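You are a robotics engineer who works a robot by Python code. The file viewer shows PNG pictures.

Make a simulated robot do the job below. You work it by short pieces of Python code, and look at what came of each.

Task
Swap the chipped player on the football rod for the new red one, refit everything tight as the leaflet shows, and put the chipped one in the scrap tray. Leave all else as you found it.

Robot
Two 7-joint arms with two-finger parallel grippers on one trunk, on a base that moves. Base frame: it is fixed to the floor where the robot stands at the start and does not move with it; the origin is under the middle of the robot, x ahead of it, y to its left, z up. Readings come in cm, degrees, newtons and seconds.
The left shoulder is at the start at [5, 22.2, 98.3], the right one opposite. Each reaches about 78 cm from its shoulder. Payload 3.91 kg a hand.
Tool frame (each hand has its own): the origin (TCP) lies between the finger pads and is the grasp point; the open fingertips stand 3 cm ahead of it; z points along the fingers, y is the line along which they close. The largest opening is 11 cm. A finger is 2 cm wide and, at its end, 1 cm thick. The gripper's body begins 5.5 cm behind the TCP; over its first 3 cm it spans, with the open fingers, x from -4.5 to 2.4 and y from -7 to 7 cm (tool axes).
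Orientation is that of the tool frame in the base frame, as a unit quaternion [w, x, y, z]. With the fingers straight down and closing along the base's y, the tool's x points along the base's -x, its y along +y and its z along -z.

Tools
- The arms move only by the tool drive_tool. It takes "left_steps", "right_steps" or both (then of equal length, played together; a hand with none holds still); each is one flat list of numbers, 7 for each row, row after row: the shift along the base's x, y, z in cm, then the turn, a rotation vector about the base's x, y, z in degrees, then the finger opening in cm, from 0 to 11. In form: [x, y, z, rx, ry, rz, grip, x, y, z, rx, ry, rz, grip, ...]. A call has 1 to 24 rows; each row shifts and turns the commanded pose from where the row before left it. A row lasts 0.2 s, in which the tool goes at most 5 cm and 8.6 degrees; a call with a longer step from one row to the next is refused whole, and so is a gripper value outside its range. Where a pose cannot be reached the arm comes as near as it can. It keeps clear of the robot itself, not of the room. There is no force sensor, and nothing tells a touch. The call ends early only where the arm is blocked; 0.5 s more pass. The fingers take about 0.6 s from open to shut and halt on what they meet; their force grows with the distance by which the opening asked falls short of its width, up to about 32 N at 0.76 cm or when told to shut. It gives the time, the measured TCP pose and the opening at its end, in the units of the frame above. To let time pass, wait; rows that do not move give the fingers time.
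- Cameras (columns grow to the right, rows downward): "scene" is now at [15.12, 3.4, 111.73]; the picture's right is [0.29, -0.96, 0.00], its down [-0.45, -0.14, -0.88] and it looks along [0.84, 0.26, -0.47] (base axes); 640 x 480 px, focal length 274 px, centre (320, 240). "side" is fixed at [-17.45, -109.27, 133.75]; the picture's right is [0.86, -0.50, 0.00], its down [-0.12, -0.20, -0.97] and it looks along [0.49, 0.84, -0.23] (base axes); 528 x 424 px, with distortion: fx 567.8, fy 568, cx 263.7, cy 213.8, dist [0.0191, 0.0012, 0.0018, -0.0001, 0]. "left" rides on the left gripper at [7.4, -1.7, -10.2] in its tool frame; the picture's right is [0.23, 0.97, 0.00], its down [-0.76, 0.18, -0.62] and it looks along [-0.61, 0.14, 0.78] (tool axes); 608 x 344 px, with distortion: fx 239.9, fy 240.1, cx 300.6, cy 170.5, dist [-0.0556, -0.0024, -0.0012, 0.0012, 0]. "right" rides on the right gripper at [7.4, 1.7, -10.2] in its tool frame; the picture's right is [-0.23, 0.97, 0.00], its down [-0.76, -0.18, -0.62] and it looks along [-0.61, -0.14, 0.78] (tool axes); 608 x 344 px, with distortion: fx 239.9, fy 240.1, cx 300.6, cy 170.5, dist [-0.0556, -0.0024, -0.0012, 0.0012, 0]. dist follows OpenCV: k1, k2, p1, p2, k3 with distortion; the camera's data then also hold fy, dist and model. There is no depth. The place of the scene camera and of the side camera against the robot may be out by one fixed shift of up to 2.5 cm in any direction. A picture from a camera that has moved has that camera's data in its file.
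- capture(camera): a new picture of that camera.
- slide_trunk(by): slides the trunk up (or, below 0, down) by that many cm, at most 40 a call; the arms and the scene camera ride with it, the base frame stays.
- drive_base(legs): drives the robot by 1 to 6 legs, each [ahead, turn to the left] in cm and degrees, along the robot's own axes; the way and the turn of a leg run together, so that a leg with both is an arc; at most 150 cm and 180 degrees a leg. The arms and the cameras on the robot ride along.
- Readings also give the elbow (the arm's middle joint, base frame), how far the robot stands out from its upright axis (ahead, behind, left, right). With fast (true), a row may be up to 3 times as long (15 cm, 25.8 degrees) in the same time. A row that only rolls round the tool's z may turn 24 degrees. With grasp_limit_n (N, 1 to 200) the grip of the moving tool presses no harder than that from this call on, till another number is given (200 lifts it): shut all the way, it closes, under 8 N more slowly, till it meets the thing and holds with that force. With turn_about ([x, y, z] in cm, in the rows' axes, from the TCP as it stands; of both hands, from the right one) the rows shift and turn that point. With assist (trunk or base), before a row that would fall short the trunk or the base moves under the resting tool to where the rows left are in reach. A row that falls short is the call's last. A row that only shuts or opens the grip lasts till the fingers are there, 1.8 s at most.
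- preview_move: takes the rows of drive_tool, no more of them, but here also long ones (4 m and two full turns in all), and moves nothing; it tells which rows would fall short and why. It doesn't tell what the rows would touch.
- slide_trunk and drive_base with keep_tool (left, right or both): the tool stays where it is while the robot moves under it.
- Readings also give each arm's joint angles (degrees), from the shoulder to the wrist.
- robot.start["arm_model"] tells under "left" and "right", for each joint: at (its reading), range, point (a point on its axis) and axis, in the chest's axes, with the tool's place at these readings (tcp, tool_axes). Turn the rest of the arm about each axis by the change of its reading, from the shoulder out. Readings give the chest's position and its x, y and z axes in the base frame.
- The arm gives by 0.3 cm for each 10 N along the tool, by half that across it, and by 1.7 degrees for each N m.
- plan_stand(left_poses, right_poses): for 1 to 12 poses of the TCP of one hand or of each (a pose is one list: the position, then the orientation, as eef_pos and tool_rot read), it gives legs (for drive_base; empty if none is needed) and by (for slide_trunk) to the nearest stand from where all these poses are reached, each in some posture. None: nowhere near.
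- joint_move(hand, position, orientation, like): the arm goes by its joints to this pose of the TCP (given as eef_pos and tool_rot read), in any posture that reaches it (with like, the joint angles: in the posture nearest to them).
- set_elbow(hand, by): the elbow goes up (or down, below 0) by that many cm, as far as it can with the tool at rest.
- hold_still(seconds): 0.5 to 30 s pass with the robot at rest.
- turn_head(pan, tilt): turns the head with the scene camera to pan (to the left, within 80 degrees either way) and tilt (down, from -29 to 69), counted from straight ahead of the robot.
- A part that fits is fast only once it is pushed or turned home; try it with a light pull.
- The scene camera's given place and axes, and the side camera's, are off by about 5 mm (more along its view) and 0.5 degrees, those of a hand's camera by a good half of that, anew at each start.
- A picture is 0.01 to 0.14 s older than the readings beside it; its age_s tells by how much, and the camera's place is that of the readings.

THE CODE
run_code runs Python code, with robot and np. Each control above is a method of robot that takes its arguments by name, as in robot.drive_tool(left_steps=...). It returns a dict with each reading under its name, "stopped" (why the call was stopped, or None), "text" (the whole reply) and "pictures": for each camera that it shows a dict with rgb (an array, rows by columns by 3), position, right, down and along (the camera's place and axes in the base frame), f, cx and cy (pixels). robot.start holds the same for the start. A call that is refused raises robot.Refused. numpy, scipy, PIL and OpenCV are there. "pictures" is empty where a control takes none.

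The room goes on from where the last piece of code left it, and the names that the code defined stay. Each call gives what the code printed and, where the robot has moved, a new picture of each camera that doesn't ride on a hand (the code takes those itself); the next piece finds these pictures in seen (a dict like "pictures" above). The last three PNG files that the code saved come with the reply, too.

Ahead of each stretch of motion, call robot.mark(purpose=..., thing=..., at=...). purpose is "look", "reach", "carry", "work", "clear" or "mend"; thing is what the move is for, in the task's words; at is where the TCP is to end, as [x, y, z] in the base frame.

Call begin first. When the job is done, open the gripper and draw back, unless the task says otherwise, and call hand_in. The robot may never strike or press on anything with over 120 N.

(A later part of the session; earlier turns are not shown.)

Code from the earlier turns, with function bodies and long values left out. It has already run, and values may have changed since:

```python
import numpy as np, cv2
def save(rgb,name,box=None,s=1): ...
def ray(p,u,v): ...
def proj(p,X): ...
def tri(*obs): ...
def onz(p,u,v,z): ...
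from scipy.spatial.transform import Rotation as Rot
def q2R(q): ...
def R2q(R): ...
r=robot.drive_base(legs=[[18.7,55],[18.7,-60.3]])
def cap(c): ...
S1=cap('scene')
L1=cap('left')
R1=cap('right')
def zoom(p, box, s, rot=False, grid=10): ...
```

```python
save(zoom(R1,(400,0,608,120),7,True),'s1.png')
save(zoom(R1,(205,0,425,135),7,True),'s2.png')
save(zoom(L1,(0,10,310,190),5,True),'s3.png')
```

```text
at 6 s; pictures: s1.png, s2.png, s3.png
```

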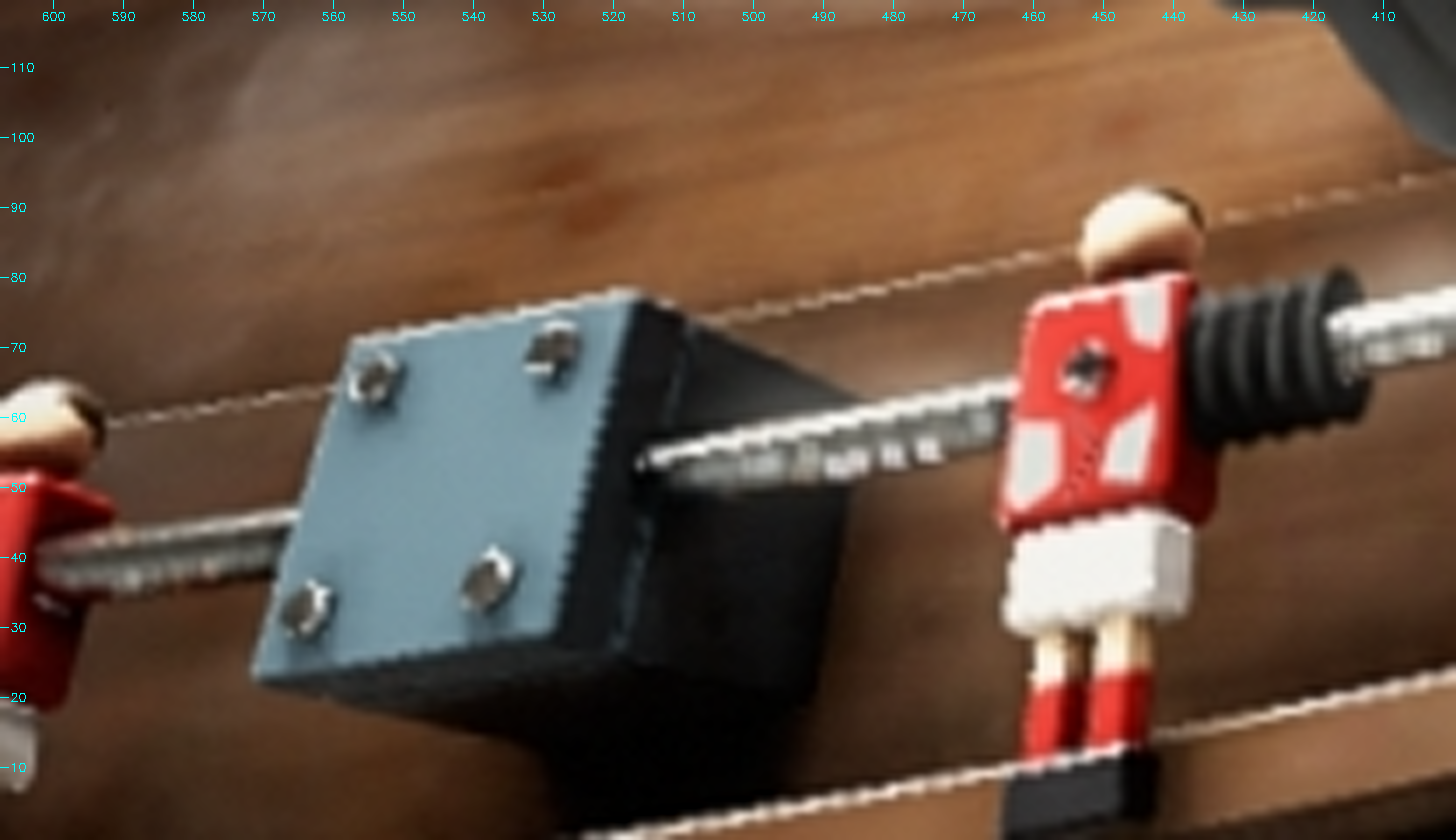

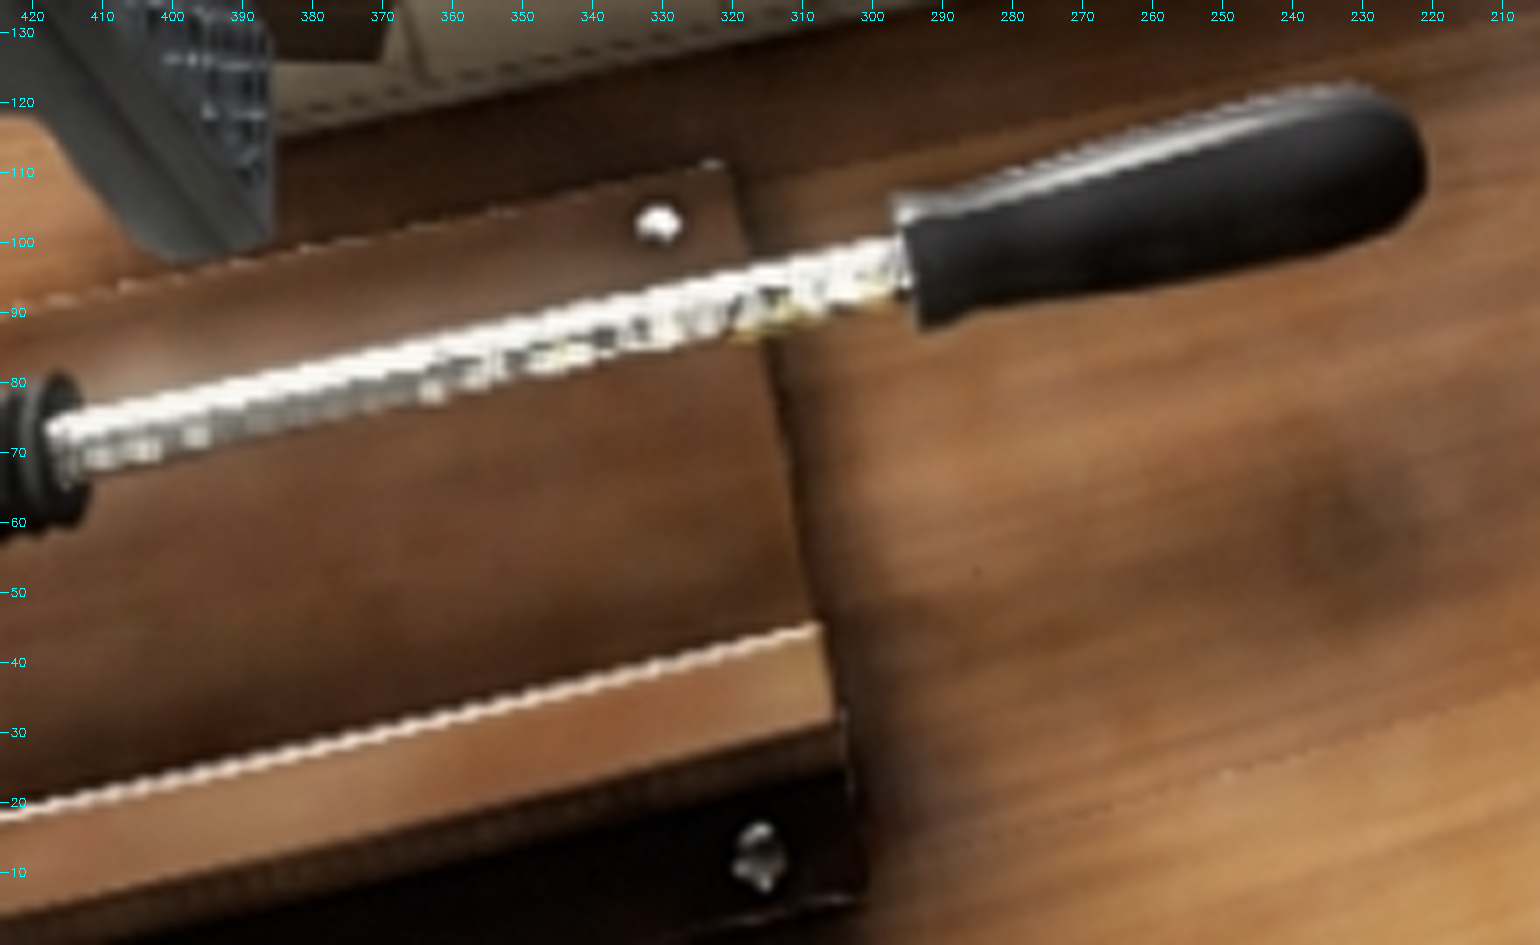

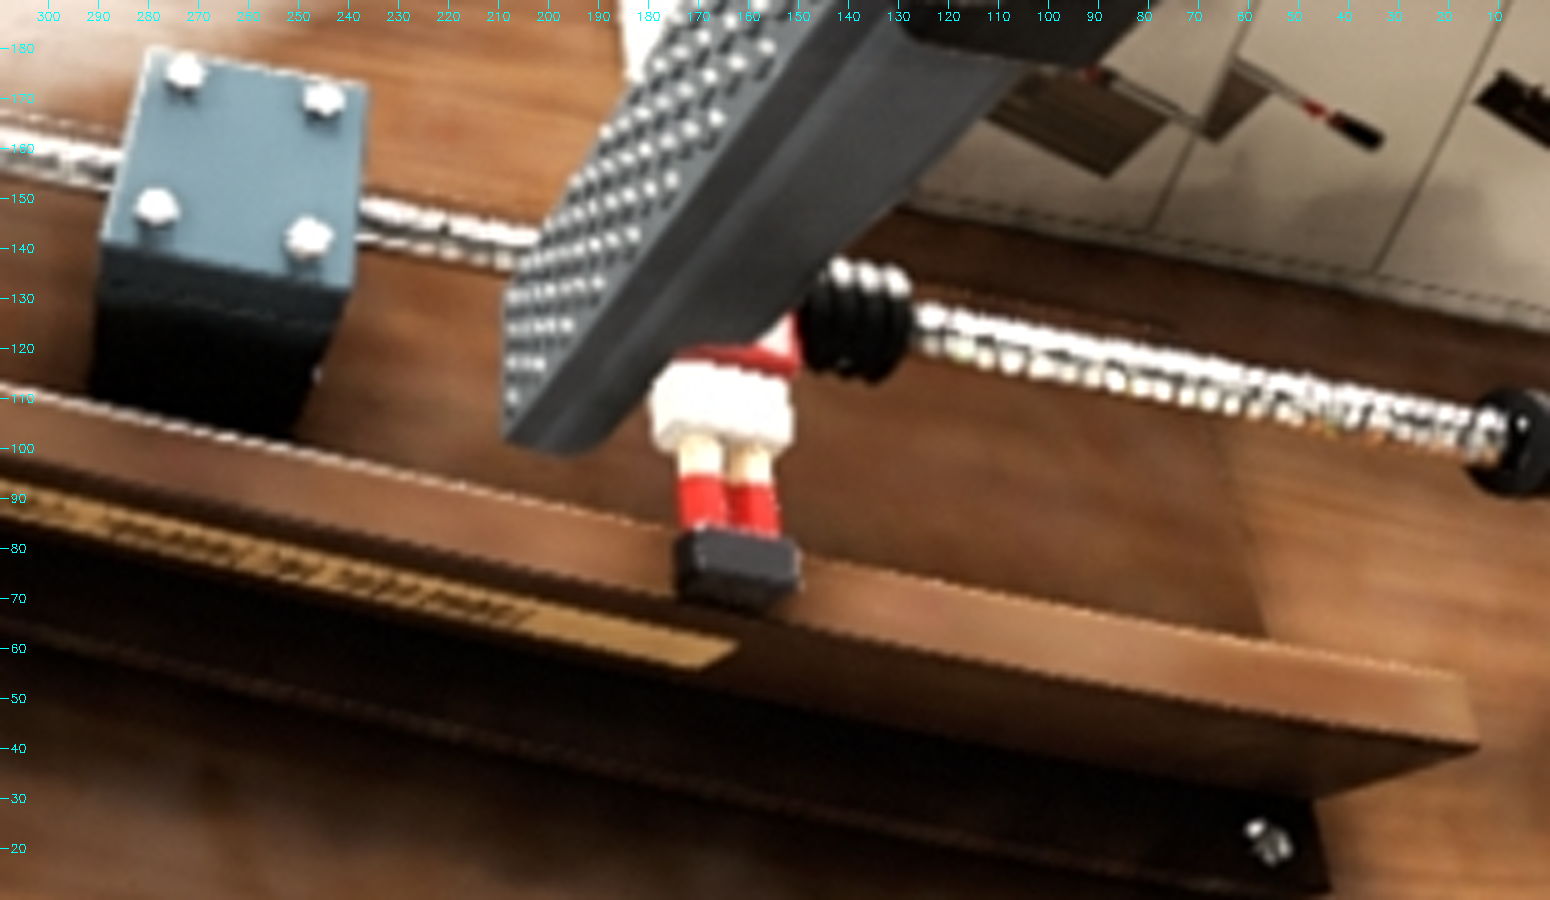

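```python
def zp(box,s,rot,X,Y):
    x0,y0,x1,y1=box
    if rot: return (x1-X/s-0.5, y1-Y/s-0.5)
    return (x0+X/s-0.5,y0+Y/s-0.5)
bA=lambda X,Y:(R1,)+zp((400,0,608,120),7,True,X,Y)
bB=lambda X,Y:(R1,)+zp((205,0,425,135),7,True,X,Y)
bC=lambda X,Y:(L1,)+zp((0,10,310,190),5,True,X,Y)
F={'boltBL':(bA(374,378),bC(185,73)),'boltBR':(bA(551,352),bC(323,100)),'boltFL':(bA(305,607),bC(157,207)),'boltFR':(bA(488,578),bC(309,238)),
'capFL':(bA(253,677),bC(101,246)),'capFR':(bA(556,637),bC(353,288)),'capBR':(bA(633,290),bC(368,84)),'capBL':(bA(352,340),bC(148,48)),
'railB':(bB(820,624),bC(1461,675)),'railF':(bB(836,720),bC(1478,746)),'jigscrew':(bB(760,857),bC(1269,841)),'mouth':(bB(907,262),bC(1507,440)),'bumperEnd':(bA(1345,342),bC(912,325))}
for k,v in F.items(): print(k,tri(*v))
print('screw on z',[onz(*bA(1087,367),z) for z in (86,86.5,87,87.5)])
print('handle end',[onz(*bB(1425,160),z) for z in (85,85.5)])
print(S1['position'],L1['position'],R1['position'])
```

```text
boltBL (array([77.99, 45.94, 88.95]), [0.21, 0.21])
boltBR (array([77.44, 42.27, 88.99]), [0.21, 0.21])
boltFL (array([73.76, 46.46, 88.85]), [0.14, 0.14])
boltFR (array([73.27, 42.73, 88.94]), [0.1, 0.1])
capFL (array([72.86, 47.77, 88.34]), [0.08, 0.08])
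capFR (array([72.11, 41.62, 88.54]), [0.19, 0.19])
capBR (array([78.38, 40.98, 88.74]), [0.19, 0.19])
capBL (array([79.17, 46.98, 88.53]), [0.18, 0.18])
railB (array([65.72, 14.83, 86.39]), [0.05, 0.05])
railF (array([64.09, 15.07, 86.34]), [0.06, 0.06])
jigscrew (array([62.96, 17.15, 81.37]), [0.05, 0.05])
mouth (array([71.46, 11.  , 87.28]), [0.01, 0.01])
bumperEnd (array([73.11, 27.52, 87.91]), [0.01, 0.01])
screw on z [array([75.08, 33.28, 86.  ]), array([74.85, 33.04, 86.5 ]), array([74.62, 32.79, 87.  ]), array([74.4 , 32.54, 87.5 ])]
handle end [array([70.48, -1.36, 85.  ]), array([70.33, -1.12, 85.5 ])]
[ 47.73  16.92 111.74] [ 57.29  47.34 113.94] [ 59.37  16.19 120.68]
at 6 s; pictures: none, as the robot has not moved
```

```python
import time
th=np.radians(7.13)
A=np.array([np.sin(th),np.cos(th),0.]); N=np.array([np.cos(th),-np.sin(th),0.]); Z=np.array([0,0,1.])
O=np.array([71.46,11.0,87.3])
def W(s,n=0,z=0): return O+s*A+n*N+z*Z
def toW(X):
    d=np.array(X,float)-O; return np.array([d@A,d@N,d@Z]).round(2)
def frame(x,z):
    z=np.array(z,float);z/=np.linalg.norm(z);x=np.array(x,float);x=x-z*(x@z);x/=np.linalg.norm(x)
    return np.stack([x,np.cross(z,x),z],1)
def rv(v): return Rot.from_rotvec(np.radians(np.array(v,float))).as_matrix()
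def rvec(R): return np.degrees(Rot.from_matrix(R).as_rotvec())
last=r
CMD={h:dict(p=np.array(r[h+'_eef_pos'],float),R=q2R(r[h+'_tool_rot']),g=11.0) for h in ('left','right')}
def meas(h,r=None):
    r=r or last
    return np.array(r[h+'_eef_pos'],float),q2R(r[h+'_tool_rot'])
def path(h,wps,v=4.0,w=7.5,n=None,rnd=0.0,start=None):
    """wps: list of (p,R,g) (None keeps). smooth time-scaling over the polyline; corners rounded by rnd (cm)"""
    c=start or CMD[h]; ps=[c['p'].copy()];Rs=[c['R'].copy()];gs=[c['g']]
    for p,R,g in wps:
        ps.append(ps[-1] if p is None else np.array(p,float));Rs.append(Rs[-1] if R is None else R);gs.append(gs[-1] if g is None else g)
    seg=[max(np.linalg.norm(ps[i+1]-ps[i])/v,np.linalg.norm(rvec(Rs[i+1]@Rs[i].T))/w,1e-3) for i in range(len(wps))]
    T=np.concatenate([[0],np.cumsum(seg)]); tot=T[-1]
    def at(t):
        t=min(max(t,0),tot);i=min(np.searchsorted(T,t,side='right')-1,len(seg)-1);f=(t-T[i])/seg[i]
        return ps[i]+(ps[i+1]-ps[i])*f, rv(rvec(Rs[i+1]@Rs[i].T)*f)@Rs[i], gs[i]+(gs[i+1]-gs[i])*f
    if n is None: n=int(np.ceil(tot))+(2 if tot>2 else 1 if tot>0.6 else 0)
    wt=np.ones(n)
    if n>=5: wt[0]=wt[-1]=0.35; wt[1]=wt[-2]=0.75
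    elif n>=3: wt[0]=wt[-1]=0.6
    ts=np.cumsum(wt)/wt.sum()*tot
    out=[]
    for k,t in enumerate(ts):
        p,R,g=at(t)
        if rnd and k<n-1:
            d=min(rnd/v,t,tot-t); p=np.mean([at(t+e)[0] for e in np.linspace(-d,d,9)],0)
        out.append((p,R,g))
    return out
def rows(h,poses,start=None):
    c=start or CMD[h];p,R=c['p'],c['R'];o=[]
    for p2,R2,g in poses:
        o+=list(p2-p)+list(rvec(R2@R.T))+[min(max(g,0),11)];p,R=p2,R2
    return [float(x) for x in o]
def report(hs=('left','right')):
    for h in hs:
        p,R=meas(h);c=CMD[h]
        print(h,'pos',p.round(2),'rod',toW(p),'err(s,n,z)',(toW(p)-toW(c['p'])).round(2),'rot err',rvec(R@c['R'].T).round(2),'grip',last[h+'_grip_width'],'q',last[h+'_joint angles'],'elb',last[h+'_elbow'])
def play(left=None,right=None,quiet=False,**kw):
    global last
    tr={h:list(t) for h,t in (('left',left),('right',right)) if t}
    n=max(len(t) for t in tr.values())
    for t in tr.values(): t+= [t[-1]]*(n-len(t))
    k=int(np.ceil(n/24)); b=[round(i*n/k) for i in range(k+1)]
    for i in range(k):
        a={h+'_steps':rows(h,t[b[i]:b[i+1]]) for h,t in tr.items()}
        last=robot.drive_tool(**a,**kw)
        for h,t in tr.items():
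            p,R,g=t[b[i+1]-1];CMD[h]=dict(p=p.copy(),R=R.copy(),g=g)
        if last['stopped']:
            print('STOPPED',last['stopped']);print(last['text']);break
    if not quiet: print('t',last['time_s']);report(tr.keys())
    return last
def prev(left=None,right=None):
    a={}
    for h,t in (('left',left),('right',right)):
        if t: a[h+'_steps']=rows(h,t)
    print(robot.preview_move(**a)['text'])
def grip(h,g,n=1,**kw):
    c=CMD[h]; return play(**{h:[(c['p'],c['R'],g)]*n},**kw)
def L(x): return [round(float(v),2) for v in x]
Rrod=frame(A,-Z)
t=path('right',[(W(-6.5,0,9),Rrod,7)])
print(len(t)); prev(right=t)
prev(right=[(W(-6.5,0,9),Rrod,7),(W(-6.5,0,0),Rrod,7),(W(-18,0,0),Rrod,7),(W(-12,-10,-6.5),Rrod,7),(W(18,0,5),Rrod,7),(W(18,0,0),Rrod,7),(W(21,0,0),Rrod,7)])
```

```text
15
every row is in reach
right hand would fall short: row 7 (row 7: joint 2 at its end (1 is at the shoulder); short by 2.3 cm and 0.0 degrees; no clear posture reaches the last pose from here; it does with the tool turned by [15.0, -2.0, 0.0] degrees about the base axes; with assist the robot looks for a place from which the rows are in reach)
at 6 s; pictures: scene, side
```

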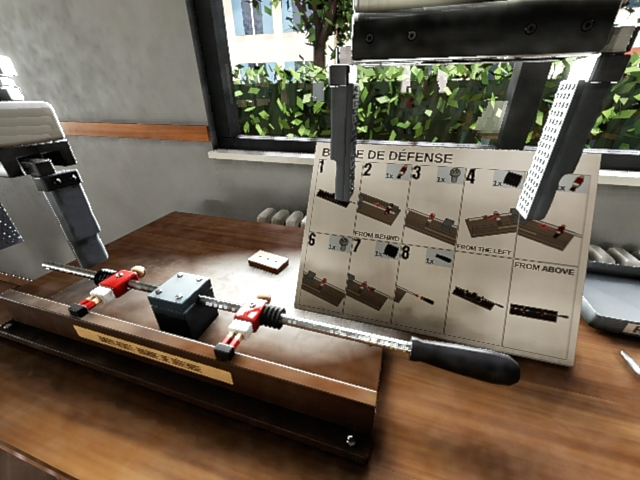

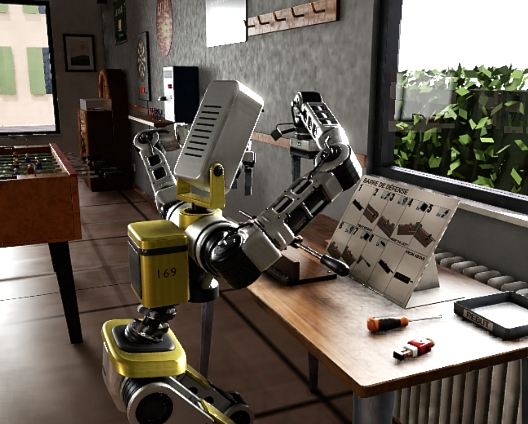

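```python
from scipy.optimize import least_squares
AM=robot.start['arm_model']
def rod_(ax,ang):
    x,y,z=ax;K=np.array([[0,-z,y],[z,0,-x],[-y,x,0]]);return np.eye(3)+np.sin(ang)*K+(1-np.cos(ang))*K@K
def fk(h,q,chest=None,pts=False):
    m=AM[h];R=np.eye(3);t=np.zeros(3);PP=[]
    for i in range(7):
        ax=np.array(m['axis'][i]);ax=ax/np.linalg.norm(ax);p=np.array(m['point'][i])
        PP.append(R@p+t)
        Ri=rod_(ax,np.radians(q[i]-m['at'][i]));t=R@(p-Ri@p)+t;R=R@Ri
    p=R@np.array(m['tcp'])+t;Rt=R@np.array(m['tool_axes']).T
    if chest is not None:
        cp,cR=chest;p=cR@p+cp;Rt=cR@Rt;PP=[cR@x+cp for x in PP]
    return (p,Rt,PP) if pts else (p,Rt)
def chest_now(): return np.array(last['chest position']),np.array(last['chest axes']).T
def chest_at(x,y,hd,z=98.3): return np.array([x,y,z]),rv([0,0,hd])
def ik(h,p,R,chest,q0):
    rg=np.array(AM[h]['range']);q0=np.clip(q0,rg[:,0]+1,rg[:,1]-1)
    def f(q):
        p2,R2=fk(h,q,chest);m=np.minimum(q-rg[:,0],rg[:,1]-q)
        return np.concatenate([(p2-p)*10,rvec(R2@R.T)*5,(q-q0)*0.003,0.03*np.maximum(0,25-m)])
    s=least_squares(f,q0,bounds=(rg[:,0],rg[:,1]),max_nfev=60)
    p2,R2,PP=fk(h,s.x,chest,True);m=np.minimum(s.x-rg[:,0],rg[:,1]-s.x)
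    return s.x.round(0),round(float(np.linalg.norm(p2-p)),2),round(float(m.min()),0),PP[3].round(0)
for h in ('left','right'): print(fk(h,last[h+'_joint angles'],chest_now())[0],last[h+'_eef_pos'])
Rpl=frame(-N,-Z)
def tilt(R,ax,d): return rv(np.array(ax)*d)@R
tests={'handle':(W(-6.5),Rrod),'bumper':(W(18),Rrod),'player':(W(21,-3.5,0.5),Rpl),'playerT':(W(21,-3.5,0.5),tilt(Rpl,A,-15)),'playerT2':(W(21,-3.5,0.5),tilt(Rpl,A,15)),'driver':(np.array([69,-19.5,81]),frame([-1,.2,0],-Z)),'new':(np.array([63,-31,81]),Rpl),'tray':(np.array([92,-28,85]),frame([-1,.3,0],[0.6,-.2,-.8]))}
for st in [(32.4,15.4,-6.6,98.3),(32.4,15.4,3,98.3),(36,15,-6.6,98.3),(36,15,0,98.3),(36,15,0,106)]:
    print(st)
    for k,(p,R) in tests.items(): print('  ',k,*ik('right',p,R,chest_at(*st),np.array(last['right_joint angles'])))
```

```text
[ 65.06630562  48.08652966 103.63243077] [65.08, 48.1, 103.73]
[ 66.53189717  13.54934219 110.30935442] [66.47, 13.55, 110.37]
(32.4, 15.4, -6.6, 98.3)
   handle [111.  27. -99. 106. -72.  86. -13.] 0.0 29.0 [ 59. -22. 108.]
   bumper [105. -21. -93.  56. -73.  91. -13.] 0.0 2.0 [ 62.   2. 105.]
   player [105. -23. -90.  60. -75.  90. -96.] 1.08 0.0 [ 62.   3. 105.]
   playerT [107. -23. -90.  70. -88.  89. -87.] 0.76 0.0 [ 62.   3. 106.]
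   playerT2 [ 102.  -23.  -90.   52.  -63.   94. -103.] 1.86 0.0 [ 62.   3. 104.]
   driver [ 101.   67. -100.  111.  -86.   89. -132.] 0.0 26.0 [ 45. -35. 101.]
   new [ 109.   87. -106.  110.  -88.   92. -157.] 0.0 15.0 [ 35. -37.  99.]
   tray [ 101.   49. -104.   74. -107.   56. -138.] 0.0 34.0 [ 53. -31. 102.]
(32.4, 15.4, 3, 98.3)
   handle [ 114.   40. -102.  115.  -72.   86.   -7.] 0.0 29.0 [ 62. -23. 108.]
   bumper [105.  -8. -93.  69. -74.  90.  -3.] 0.0 15.0 [ 66.   1. 106.]
   player [106. -14. -92.  67. -74.  91. -89.] 0.0 9.0 [ 65.   4. 106.]
   playerT [107. -14. -92.  76. -87.  90. -80.] 0.0 9.0 [ 65.   4. 107.]
   playerT2 [ 105.  -15.  -96.   55.  -57.   93. -100.] 0.0 8.0 [ 65.   5. 106.]
   driver [ 109.   84. -107.  119.  -87.   91. -131.] 0.0 24.0 [ 45. -36.  99.]
   new [  86.  104.  -83.  116.  -88.   92. -159.] 0.0 13.0 [ 35. -36.  99.]
   tray [  98.   67.  -98.   85. -113.   61. -136.] 0.0 36.0 [ 53. -32. 100.]
(36, 15, -6.6, 98.3)
   handle [112.  29. -98. 114. -71.  85.  -6.] 0.0 30.0 [ 62. -23. 108.]
   bumper [106. -19. -91.  66. -74.  90.  -5.] 0.0 4.0 [ 66.   1. 106.]
   player [107. -23. -90.  67. -73.  89. -89.] 0.76 0.0 [ 65.   3. 106.]
   playerT [109. -23. -90.  76. -86.  88. -80.] 0.83 0.0 [ 65.   3. 107.]
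   playerT2 [104. -23. -90.  58. -62.  92. -97.] 1.19 0.0 [ 66.   3. 105.]
   driver [ 102.   73. -100.  120.  -86.   89. -129.] 0.0 24.0 [ 46. -37. 100.]
   new [  93.   94.  -90.  117.  -89.   93. -156.] 0.0 16.0 [ 35. -37.  98.]
   tray [ 101.   56. -104.   86. -112.   59. -133.] 0.0 39.0 [ 53. -33. 101.]
(36, 15, 0, 98.3)
   handle [ 116.   36. -102.  120.  -70.   83.   -3.] 0.0 24.0 [ 64. -23. 109.]
   bumper [105. -11. -92.  73. -75.  90.   1.] 0.0 12.0 [ 69.   0. 106.]
   player [107. -17. -91.  71. -73.  90. -85.] 0.0 6.0 [ 68.   4. 106.]
   playerT [109. -18. -91.  79. -86.  90. -76.] 0.0 5.0 [ 67.   4. 107.]
   playerT2 [105. -18. -93.  61. -59.  91. -94.] 0.0 5.0 [ 68.   4. 105.]
   driver [ 109.   84. -107.  125.  -87.   91. -128.] 0.0 19.0 [ 46. -37.  99.]
   new [  86.  106.  -83.  121.  -88.   92. -158.] 0.0 14.0 [ 35. -36.  99.]
   tray [ 102.   68. -102.   93. -114.   61. -132.] 0.0 40.0 [ 54. -34. 101.]
(36, 15, 0, 106)
   handle [ 100.   37. -100.  122.  -85.   83.    1.] 0.0 22.0 [ 66. -24. 110.]
   bumper [ 92. -11. -92.  76. -87.  88.   3.] 0.0 12.0 [ 70.   0. 107.]
   player [ 93. -17. -91.  73. -87.  89. -82.] 0.0 6.0 [ 69.   3. 107.]
   playerT [  94.  -19.  -93.   81. -100.   91.  -73.] 0.0 4.0 [ 68.   4. 108.]
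   playerT2 [ 91. -17. -91.  63. -74.  90. -92.] 0.0 6.0 [ 69.   4. 106.]
   driver [  96.   83. -109.  124.  -97.   79. -128.] 0.0 20.0 [ 46. -37. 106.]
   new [  84.  105.  -97.  120.  -95.   78. -158.] 0.0 14.0 [ 35. -37. 106.]
   tray [  94.   67. -107.   91. -121.   51. -125.] 0.0 40.0 [ 54. -34. 106.]
at 6 s; pictures: none, as the robot has not moved
```

```python
ql=np.array(last['left_joint angles']);qr=np.array(last['right_joint angles'])
for st in [(32.4,15.4,3,98.3),(32.4,15.4,3,108),(32.4,15.4,3,116)]:
    ch=chest_at(*st);print(st)
    for k,(p,R) in {'screw':(W(21,0,21),Rpl),'screwUp':(W(21,0,26),Rpl),'block':(np.array([95,38,101]),Rpl),'hand':(np.array([62,20,112]),Rpl)}.items(): print('  L',k,*ik('left',p,R,ch,ql))
    for k,(p,R) in {'hand':(np.array([62,20,107]),frame(Z,A)),'hand45':(np.array([62,20,107]),frame(Z,A+N)),'hand30':(np.array([62,20,107]),frame(Z,A+.5*N)),'player':(W(21,-3.5,0.5),Rpl),'driver':tests['driver'],'new':tests['new'],'tray':tests['tray']}.items(): print('  R',k,*ik('right',p,R,ch,qr))
print(onz(S1,267,260,80.5))
save(zoom(S1,(235,240,300,285),16),'s1.png')
```

```text
(32.4, 15.4, 3, 98.3)
  L screw [ -52.  147.   90.   83.  121. -111.   47.] 1.57 0.0 [ 56.  53. 114.]
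  L screwUp [ -47.  147.   90.   79.  123. -114.   44.] 3.3 0.0 [ 55.  53. 116.]
  L block [-66. 147.  85.  63. 104. -95.  20.] 8.19 0.0 [ 59.  54. 109.]
  L hand [-37. 147.  90. 102. 141. -99.  67.] 5.68 0.0 [ 51.  53. 119.]
  R hand [  79.   45.  -56.  139. -110.   28.   33.] 0.0 5.0 [ 62. -25.  95.]
  R hand45 [ 140.   21.  -93.  144. -141.   78.  116.] 2.36 0.0 [ 57. -14. 120.]
  R hand30 [ 102.   36.  -70.  144. -145.   58.   80.] 2.65 0.0 [ 64. -21. 104.]
  R player [106. -14. -92.  67. -74.  91. -89.] 0.0 9.0 [ 65.   4. 106.]
  R driver [ 109.   84. -107.  119.  -87.   91. -131.] 0.0 24.0 [ 45. -36.  99.]
  R new [  86.  104.  -83.  116.  -88.   92. -159.] 0.0 13.0 [ 35. -36.  99.]
  R tray [  98.   67.  -98.   85. -113.   61. -136.] 0.0 36.0 [ 53. -32. 100.]
(32.4, 15.4, 3, 108)
  L screw [-48. 147.  69.  94. 125. -92.  45.] 0.0 0.0 [ 55.  54. 125.]
  L screwUp [ -57.  147.   90.   87.  118. -108.   49.] 0.25 0.0 [ 57.  54. 122.]
  L block [-66. 147.  69.  67. 110. -82.  20.] 7.01 0.0 [ 59.  54. 118.]
  L hand [-47. 147.  90. 114. 132. -91.  73.] 3.99 0.0 [ 54.  53. 126.]
  R hand [ 93.  52. -96. 143. -20. -12. -71.] 0.0 1.0 [ 60. -28. 109.]
  R hand45 [  53.    6.  -75.  144.  -20.  -95. -125.] 4.4 0.0 [63. -6. 91.]
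  R hand30 [ 104.   33. -106.  144.  -11.  -55.  -72.] 4.85 0.0 [ 65. -20. 114.]
  R player [ 89. -13. -92.  70. -90.  88. -87.] 0.0 10.0 [ 67.   4. 108.]
  R driver [  94.   82. -110.  117.  -97.   75. -130.] 0.0 27.0 [ 46. -35. 108.]
  R new [  83.  102. -100.  113.  -96.   74. -158.] 0.0 14.0 [ 36. -36. 108.]
  R tray [  92.   65. -108.   83. -119.   47. -127.] 0.0 39.0 [ 54. -32. 108.]
(32.4, 15.4, 3, 116)
  L screw [-51. 146.  61. 102. 120. -80.  47.] 0.0 1.0 [ 56.  54. 131.]
  L screwUp [-49. 146.  66.  97. 123. -88.  46.] 0.0 1.0 [ 55.  54. 132.]
  L block [-66. 147.  57.  72. 115. -70.  21.] 7.41 0.0 [ 60.  54. 126.]
  L hand [-59. 147.  90. 122. 121. -86.  79.] 3.45 0.0 [ 58.  54. 129.]
  R hand [ 68.  52. -91. 139. -34.  -8. -79.] 0.0 5.0 [ 58. -28. 109.]
  R hand45 [  40.   21.  -87.  144.  -39.  -78. -116.] 2.23 0.0 [ 57. -14.  94.]
  R hand30 [ 61.  39. -95. 144. -31. -51. -95.] 2.51 0.0 [ 61. -23. 104.]
  R player [  77.  -14.  -93.   67. -102.   86.  -89.] 0.0 9.0 [ 66.   4. 109.]
  R driver [  85.   76. -117.  110. -103.   61. -128.] 0.0 30.0 [ 49. -34. 114.]
  R new [  78.   95. -111.  107. -100.   58. -156.] 0.0 16.0 [ 39. -36. 115.]
  R tray [  82.   60. -110.   76. -126.   37. -119.] 0.0 37.0 [ 56. -31. 113.]
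[93.97 36.87 80.5 ]
at 6 s; pictures: s1.png
```

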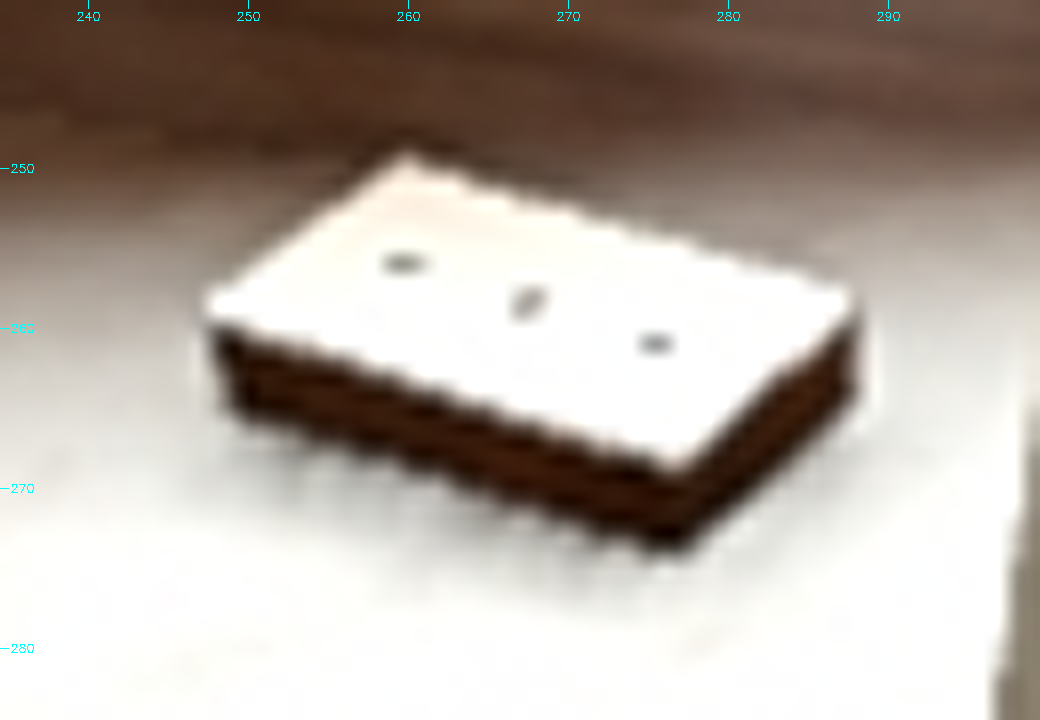

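```python
rng=np.random.default_rng(0)
def ikall(h,p,R,ch,n=14):
    rg=np.array(AM[h]['range']);out=[]
    for i in range(n):
        q,e,m,el=ik(h,p,R,ch,rng.uniform(rg[:,0],rg[:,1]))
        if e<0.05 and not any(np.abs(q-o[0]).max()<30 for o in out): out.append((q,e,m,el))
    return sorted(out,key=lambda o:-o[2])
for st in [(32.4,15.4,3,98.3),(32.4,15.4,3,110)]:
    ch=chest_at(*st);print(st)
    for k,(p,R) in {'screw':(W(21,0,21),Rpl),'hand':(np.array([70,22,110]),Rpl)}.items():
        for o in ikall('left',p,R,ch)[:4]: print('  L',k,*o)
    for k,(p,R) in {'hand':(np.array([70,22,105]),frame(Z,A+.2*N))}.items():
        for o in ikall('right',p,R,ch)[:4]: print('  R',k,*o)
```

```text
(32.4, 15.4, 3, 98.3)
  L screw [ 148.   23. -123.   78.  -40.   99. -147.] 0.0 16.0 [ 52.  49. 121.]
  L screw [ 140.   27. -110.   78.  132. -104.   38.] 0.0 11.0 [ 54.  51. 119.]
  L hand [ 149.   13. -115.   77.  -34.   98. -135.] 0.0 17.0 [ 52.  44. 123.]
  L hand [ 145.   15. -109.   77.  142. -101.   48.] 0.0 14.0 [ 53.  44. 122.]
  R hand [ 130.   40. -118.  130.  145.   21.  151.] 0.0 14.0 [ 58. -23. 113.]
  R hand [  69.   35.  -52.  130.   54.  -37. -148.] 0.0 14.0 [ 63. -21.  90.]
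  R hand [  78.   39.  -61.  130. -130.   30.   42.] 0.0 14.0 [ 63. -23.  94.]
  R hand [102.  44. -88. 130.  22. -18. -99.] 0.0 14.0 [ 62. -25. 103.]
(32.4, 15.4, 3, 110)
  L screw [ 138.   31. -122.   96.  129.  -84.   42.] 0.0 25.0 [ 54.  53. 129.]
  L screw [ 125.   35. -104.   96.  -61.   94. -132.] 0.0 21.0 [ 56.  54. 124.]
  L screw [-47. 147.  66.  96. 125. -88.  45.] 0.0 0.0 [ 55.  54. 127.]
  L hand [122.  23. -93.  97. 121. -96.  65.] 0.0 19.0 [ 60.  49. 125.]
  R hand [ 16.  -4. -19. 131.  54. -68. 155.] 0.0 13.0 [48. -3. 82.]
  R hand [  96.   43. -108.  131.  141.   24.  125.] 0.0 13.0 [ 63. -24. 112.]
  R hand [  47.   37.  -55.  131. -136.   26.   20.] 0.0 13.0 [ 58. -22.  94.]
  R hand [ 82.  45. -93. 131. -18. -18. -82.] 0.0 13.0 [ 62. -25. 107.]
at 6 s; pictures: none, as the robot has not moved
```

```python
robot.mark(purpose="reach",thing="handle of the football rod",at=L(W(-6,0,0)))
last=robot.drive_base(legs=[[0,10]])
last=robot.slide_trunk(by=10)
print(last['text'])
def sync(h):
    p,R=meas(h);CMD[h]['p']=p;CMD[h]['R']=R
sync('left');sync('right')
VIEW={}
def shot(name,c):
    global last
    r=robot.capture(camera=c);p=r['pictures'][c]
    if c in ('left','right'):
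        p['tp'],p['tR']=meas(c); 
    p['cam']=c;VIEW[name]=p;return p
L2=shot('L2','left');R2=shot('R2','right');S2=shot('S2','scene')
play(right=path('right',[(W(-6,0,8),Rrod,7)]))
R3=shot('R3','right');L3=shot('L3','left')
save(R3['rgb'],'s1.png',s=2.5);save(np.rot90(L2['rgb'],2),'s2.png',s=2.5);save(np.rot90(R2['rgb'],2),'s3.png',s=2.5)
```

```text
time_s: 8.6
left_eef_pos: [58.79, 53.22, 113.56]
left_tool_rot: [0.0, -0.029, 1.0, 0.0]
left_grip_width: 10.98
left_joint angles: [14.0, 123.6, 13.8, 110.2, 131.8, -102.5, 24.9]
left_elbow: [32.56, 61.86, 125.14]
right_eef_pos: [66.41, 19.56, 120.31]
right_tool_rot: [0.0, -0.029, 1.0, 0.0]
right_grip_width: 10.99
right_joint angles: [128.0, 5.6, -76.9, 74.3, -55.1, 113.1, -99.4]
right_elbow: [62.03, -5.9, 126.99]
trunk travel left (down, up): [-32.5, 15.7]
robot x, y, heading: [32.59, 15.64, 3.5]
stands out: [38.6, 29.3, 54.0, 29.7]
chest position: [32.26, 15.2, 108.21]
chest axes: [[0.9983, 0.059, -0.0001], [-0.059, 0.9983, 0.0], [0.0001, 0.0, 1.0]]
head pan, tilt: [17.0, 28.3]
t 12.1
right pos [70.53  4.94 95.38] rod [-6.13 -0.17  8.08] err(s,n,z) [-0.13 -0.17  0.08] rot err [0.18 0.31 0.16] grip 7.05 q [127.9, 33.8, -122.0, 115.7, -64.3, 70.2, -11.1] elb [60.45, -20.34, 123.4]
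at 12 s; pictures: scene, side, s1.png, s2.png, s3.png
```

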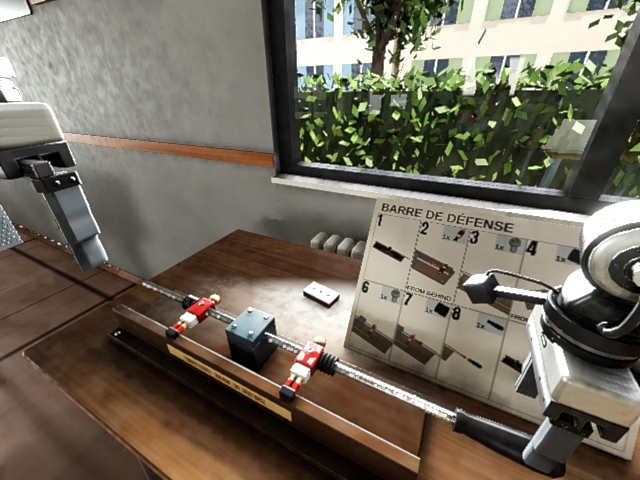

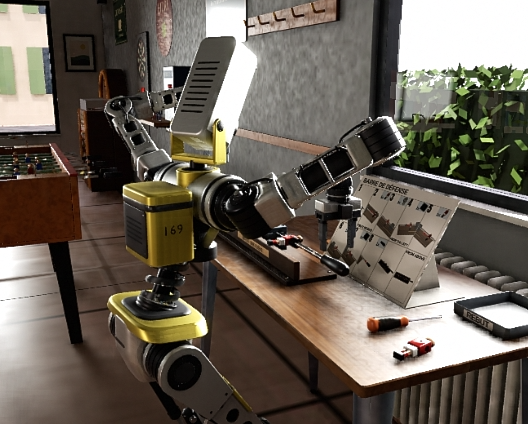

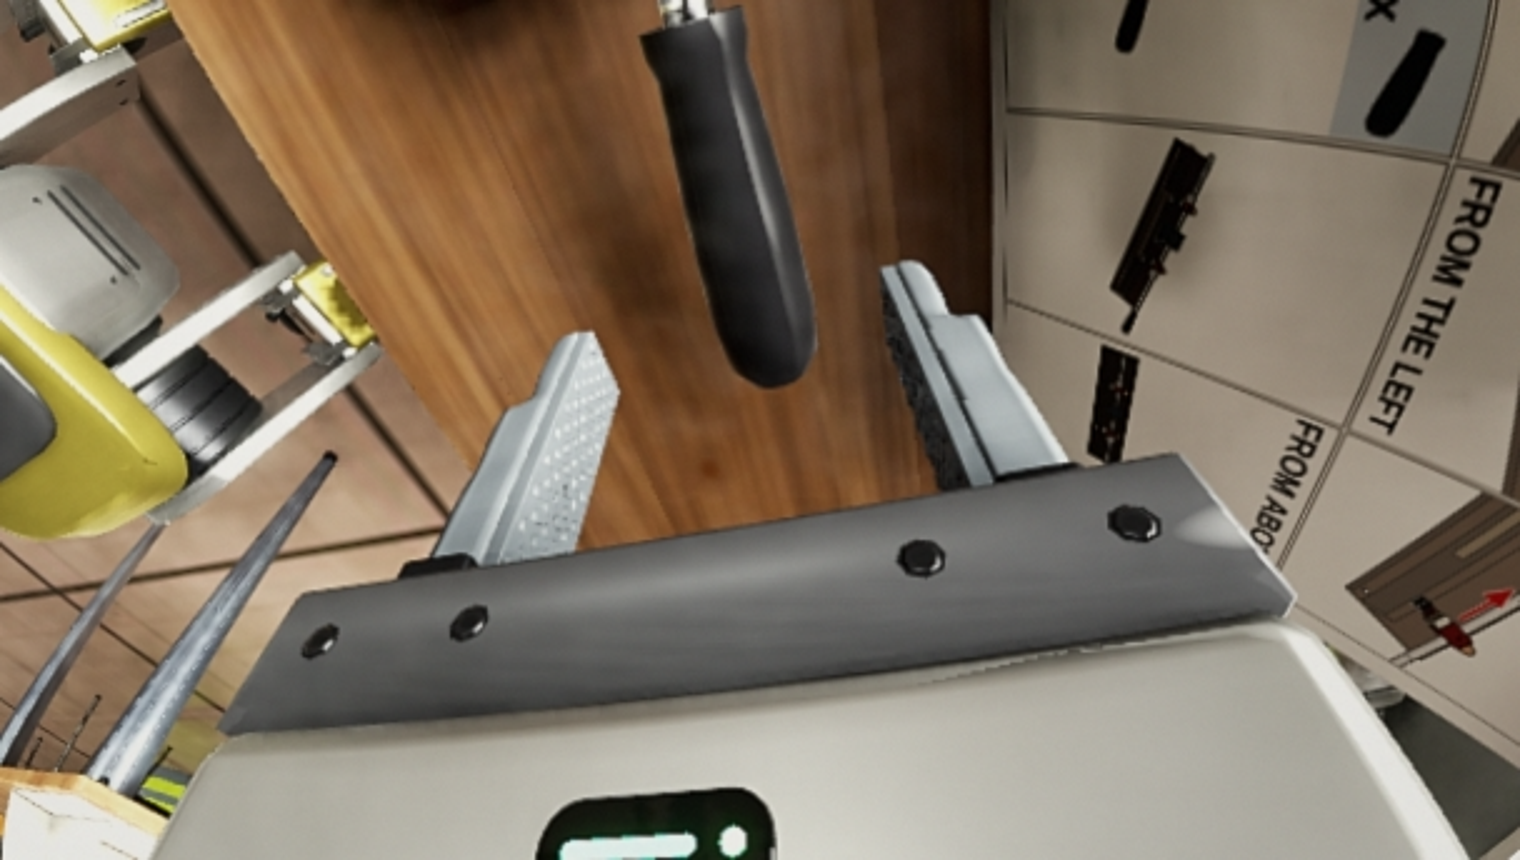

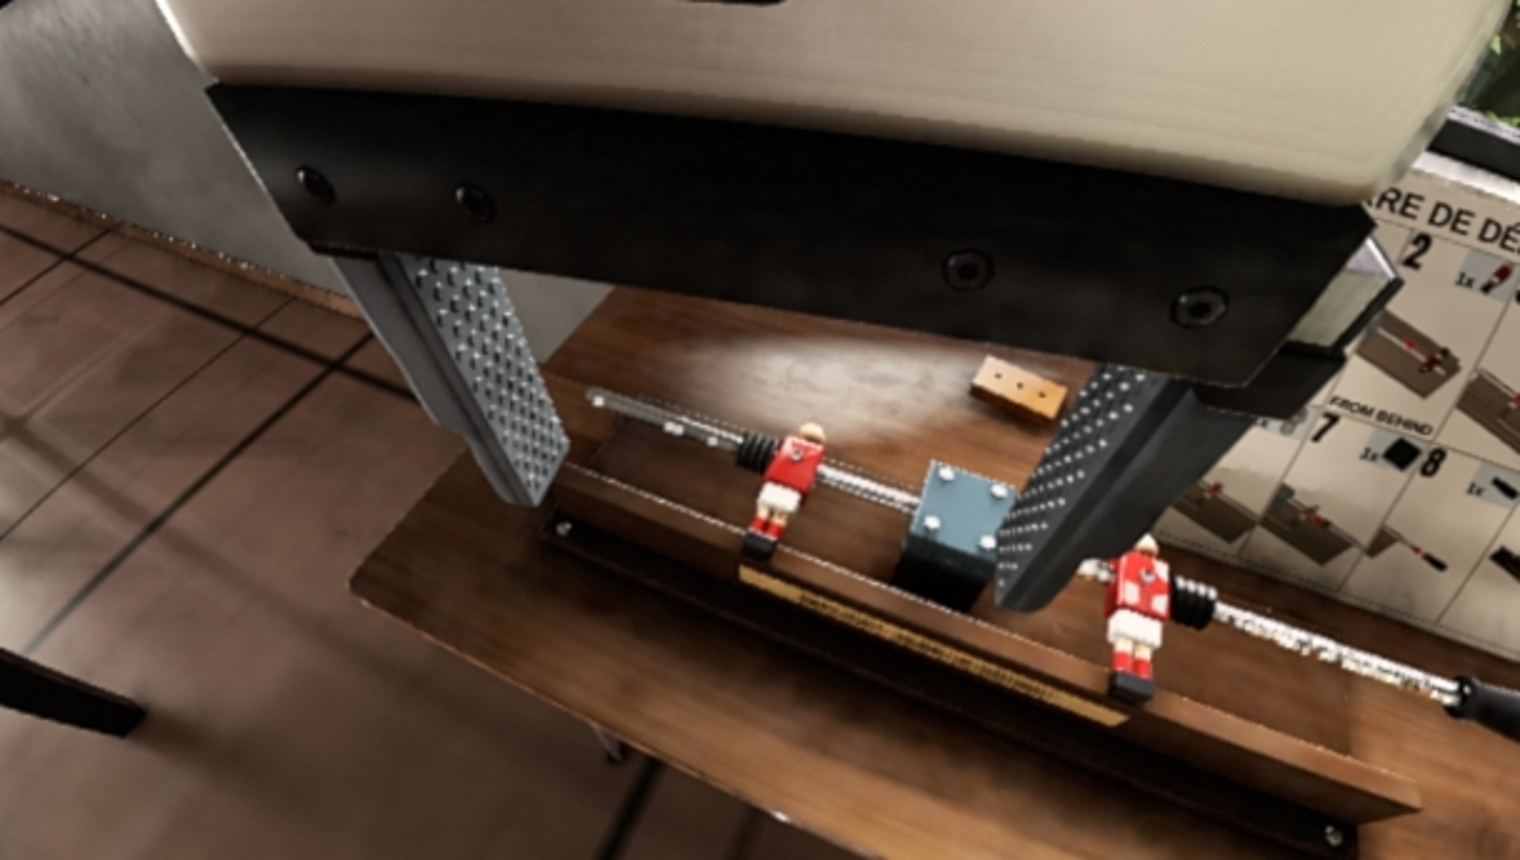

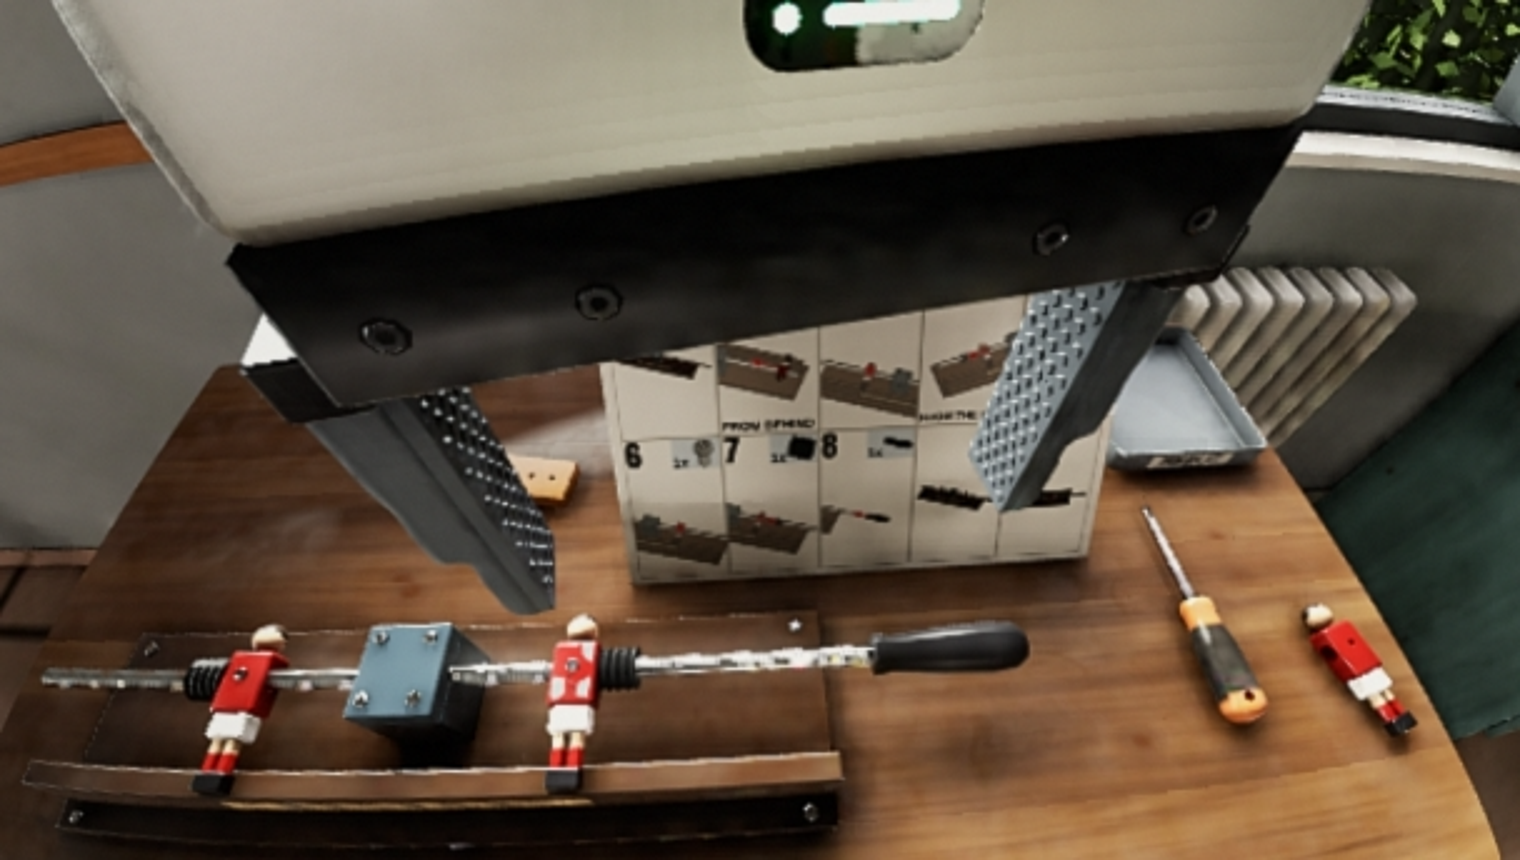

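```python
def zoomo(p,box,s,curves=(),pts=(),rot=False,grid=10,gain=1.0):
    x0,y0,x1,y1=box
    q=dict(p)
    if gain!=1: q['rgb']=(255*(np.asarray(p['rgb'])/255.)**(1/gain)).astype(np.uint8)
    im=zoom(q,box,s,rot,grid);H,Wd=im.shape[:2]
    def cv(X):
        uv=proj(p,X);u=(uv[:,0]-x0+.5)*s;v=(uv[:,1]-y0+.5)*s
        if rot: u=Wd-u;v=H-v
        return np.stack([u,v],1)
    for c in curves:
        cv2.polylines(im,[np.clip(cv(c)*8,-1e6,1e6).astype(np.int32)],False,(0,255,0),1,cv2.LINE_AA,3)
    for X in pts:
        u,v=cv(X)[0];cv2.drawMarker(im,(int(u),int(v)),(0,255,255),cv2.MARKER_CROSS,10,1)
    return im
def circ(c,ax,r,n=40):
    ax=np.array(ax,float);ax/=np.linalg.norm(ax);e=np.cross(ax,[0.3,0.5,0.81]);e/=np.linalg.norm(e);f=np.cross(ax,e)
    t=np.linspace(0,2*np.pi,n)[:,None];return np.array(c)+r*(np.cos(t)*e+np.sin(t)*f)
def line(a,b,n=20): return np.linspace(a,b,n)
def cyl(p,a,b,r):
    a=np.array(a);b=np.array(b);ax=(b-a)/np.linalg.norm(b-a);d=np.array(p['position'])-a;d-=ax*(d@ax);D=np.linalg.norm(d);d/=D;e=np.cross(ax,d)
    c=r/D;s=np.sqrt(1-c*c)
    return [line(a+r*(c*d+k*s*e),b+r*(c*d+k*s*e)) for k in (1,-1)]
def ov(p): return cyl(p,W(0),W(62),0.7)+[circ(W(0),A,1.3),circ(W(-8.5),A,1.5),line(W(-12),W(0))]
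save(zoomo(R3,(220,0,400,170),6,ov(R3)),'s1.png')
save(zoomo(R2,(180,50,400,110),7,ov(R2),rot=True),'s2.png')
save(zoomo(L2,(0,30,220,140),7,ov(L2),rot=True),'s3.png')
```

```text
at 12 s; pictures: s1.png, s2.png, s3.png
```

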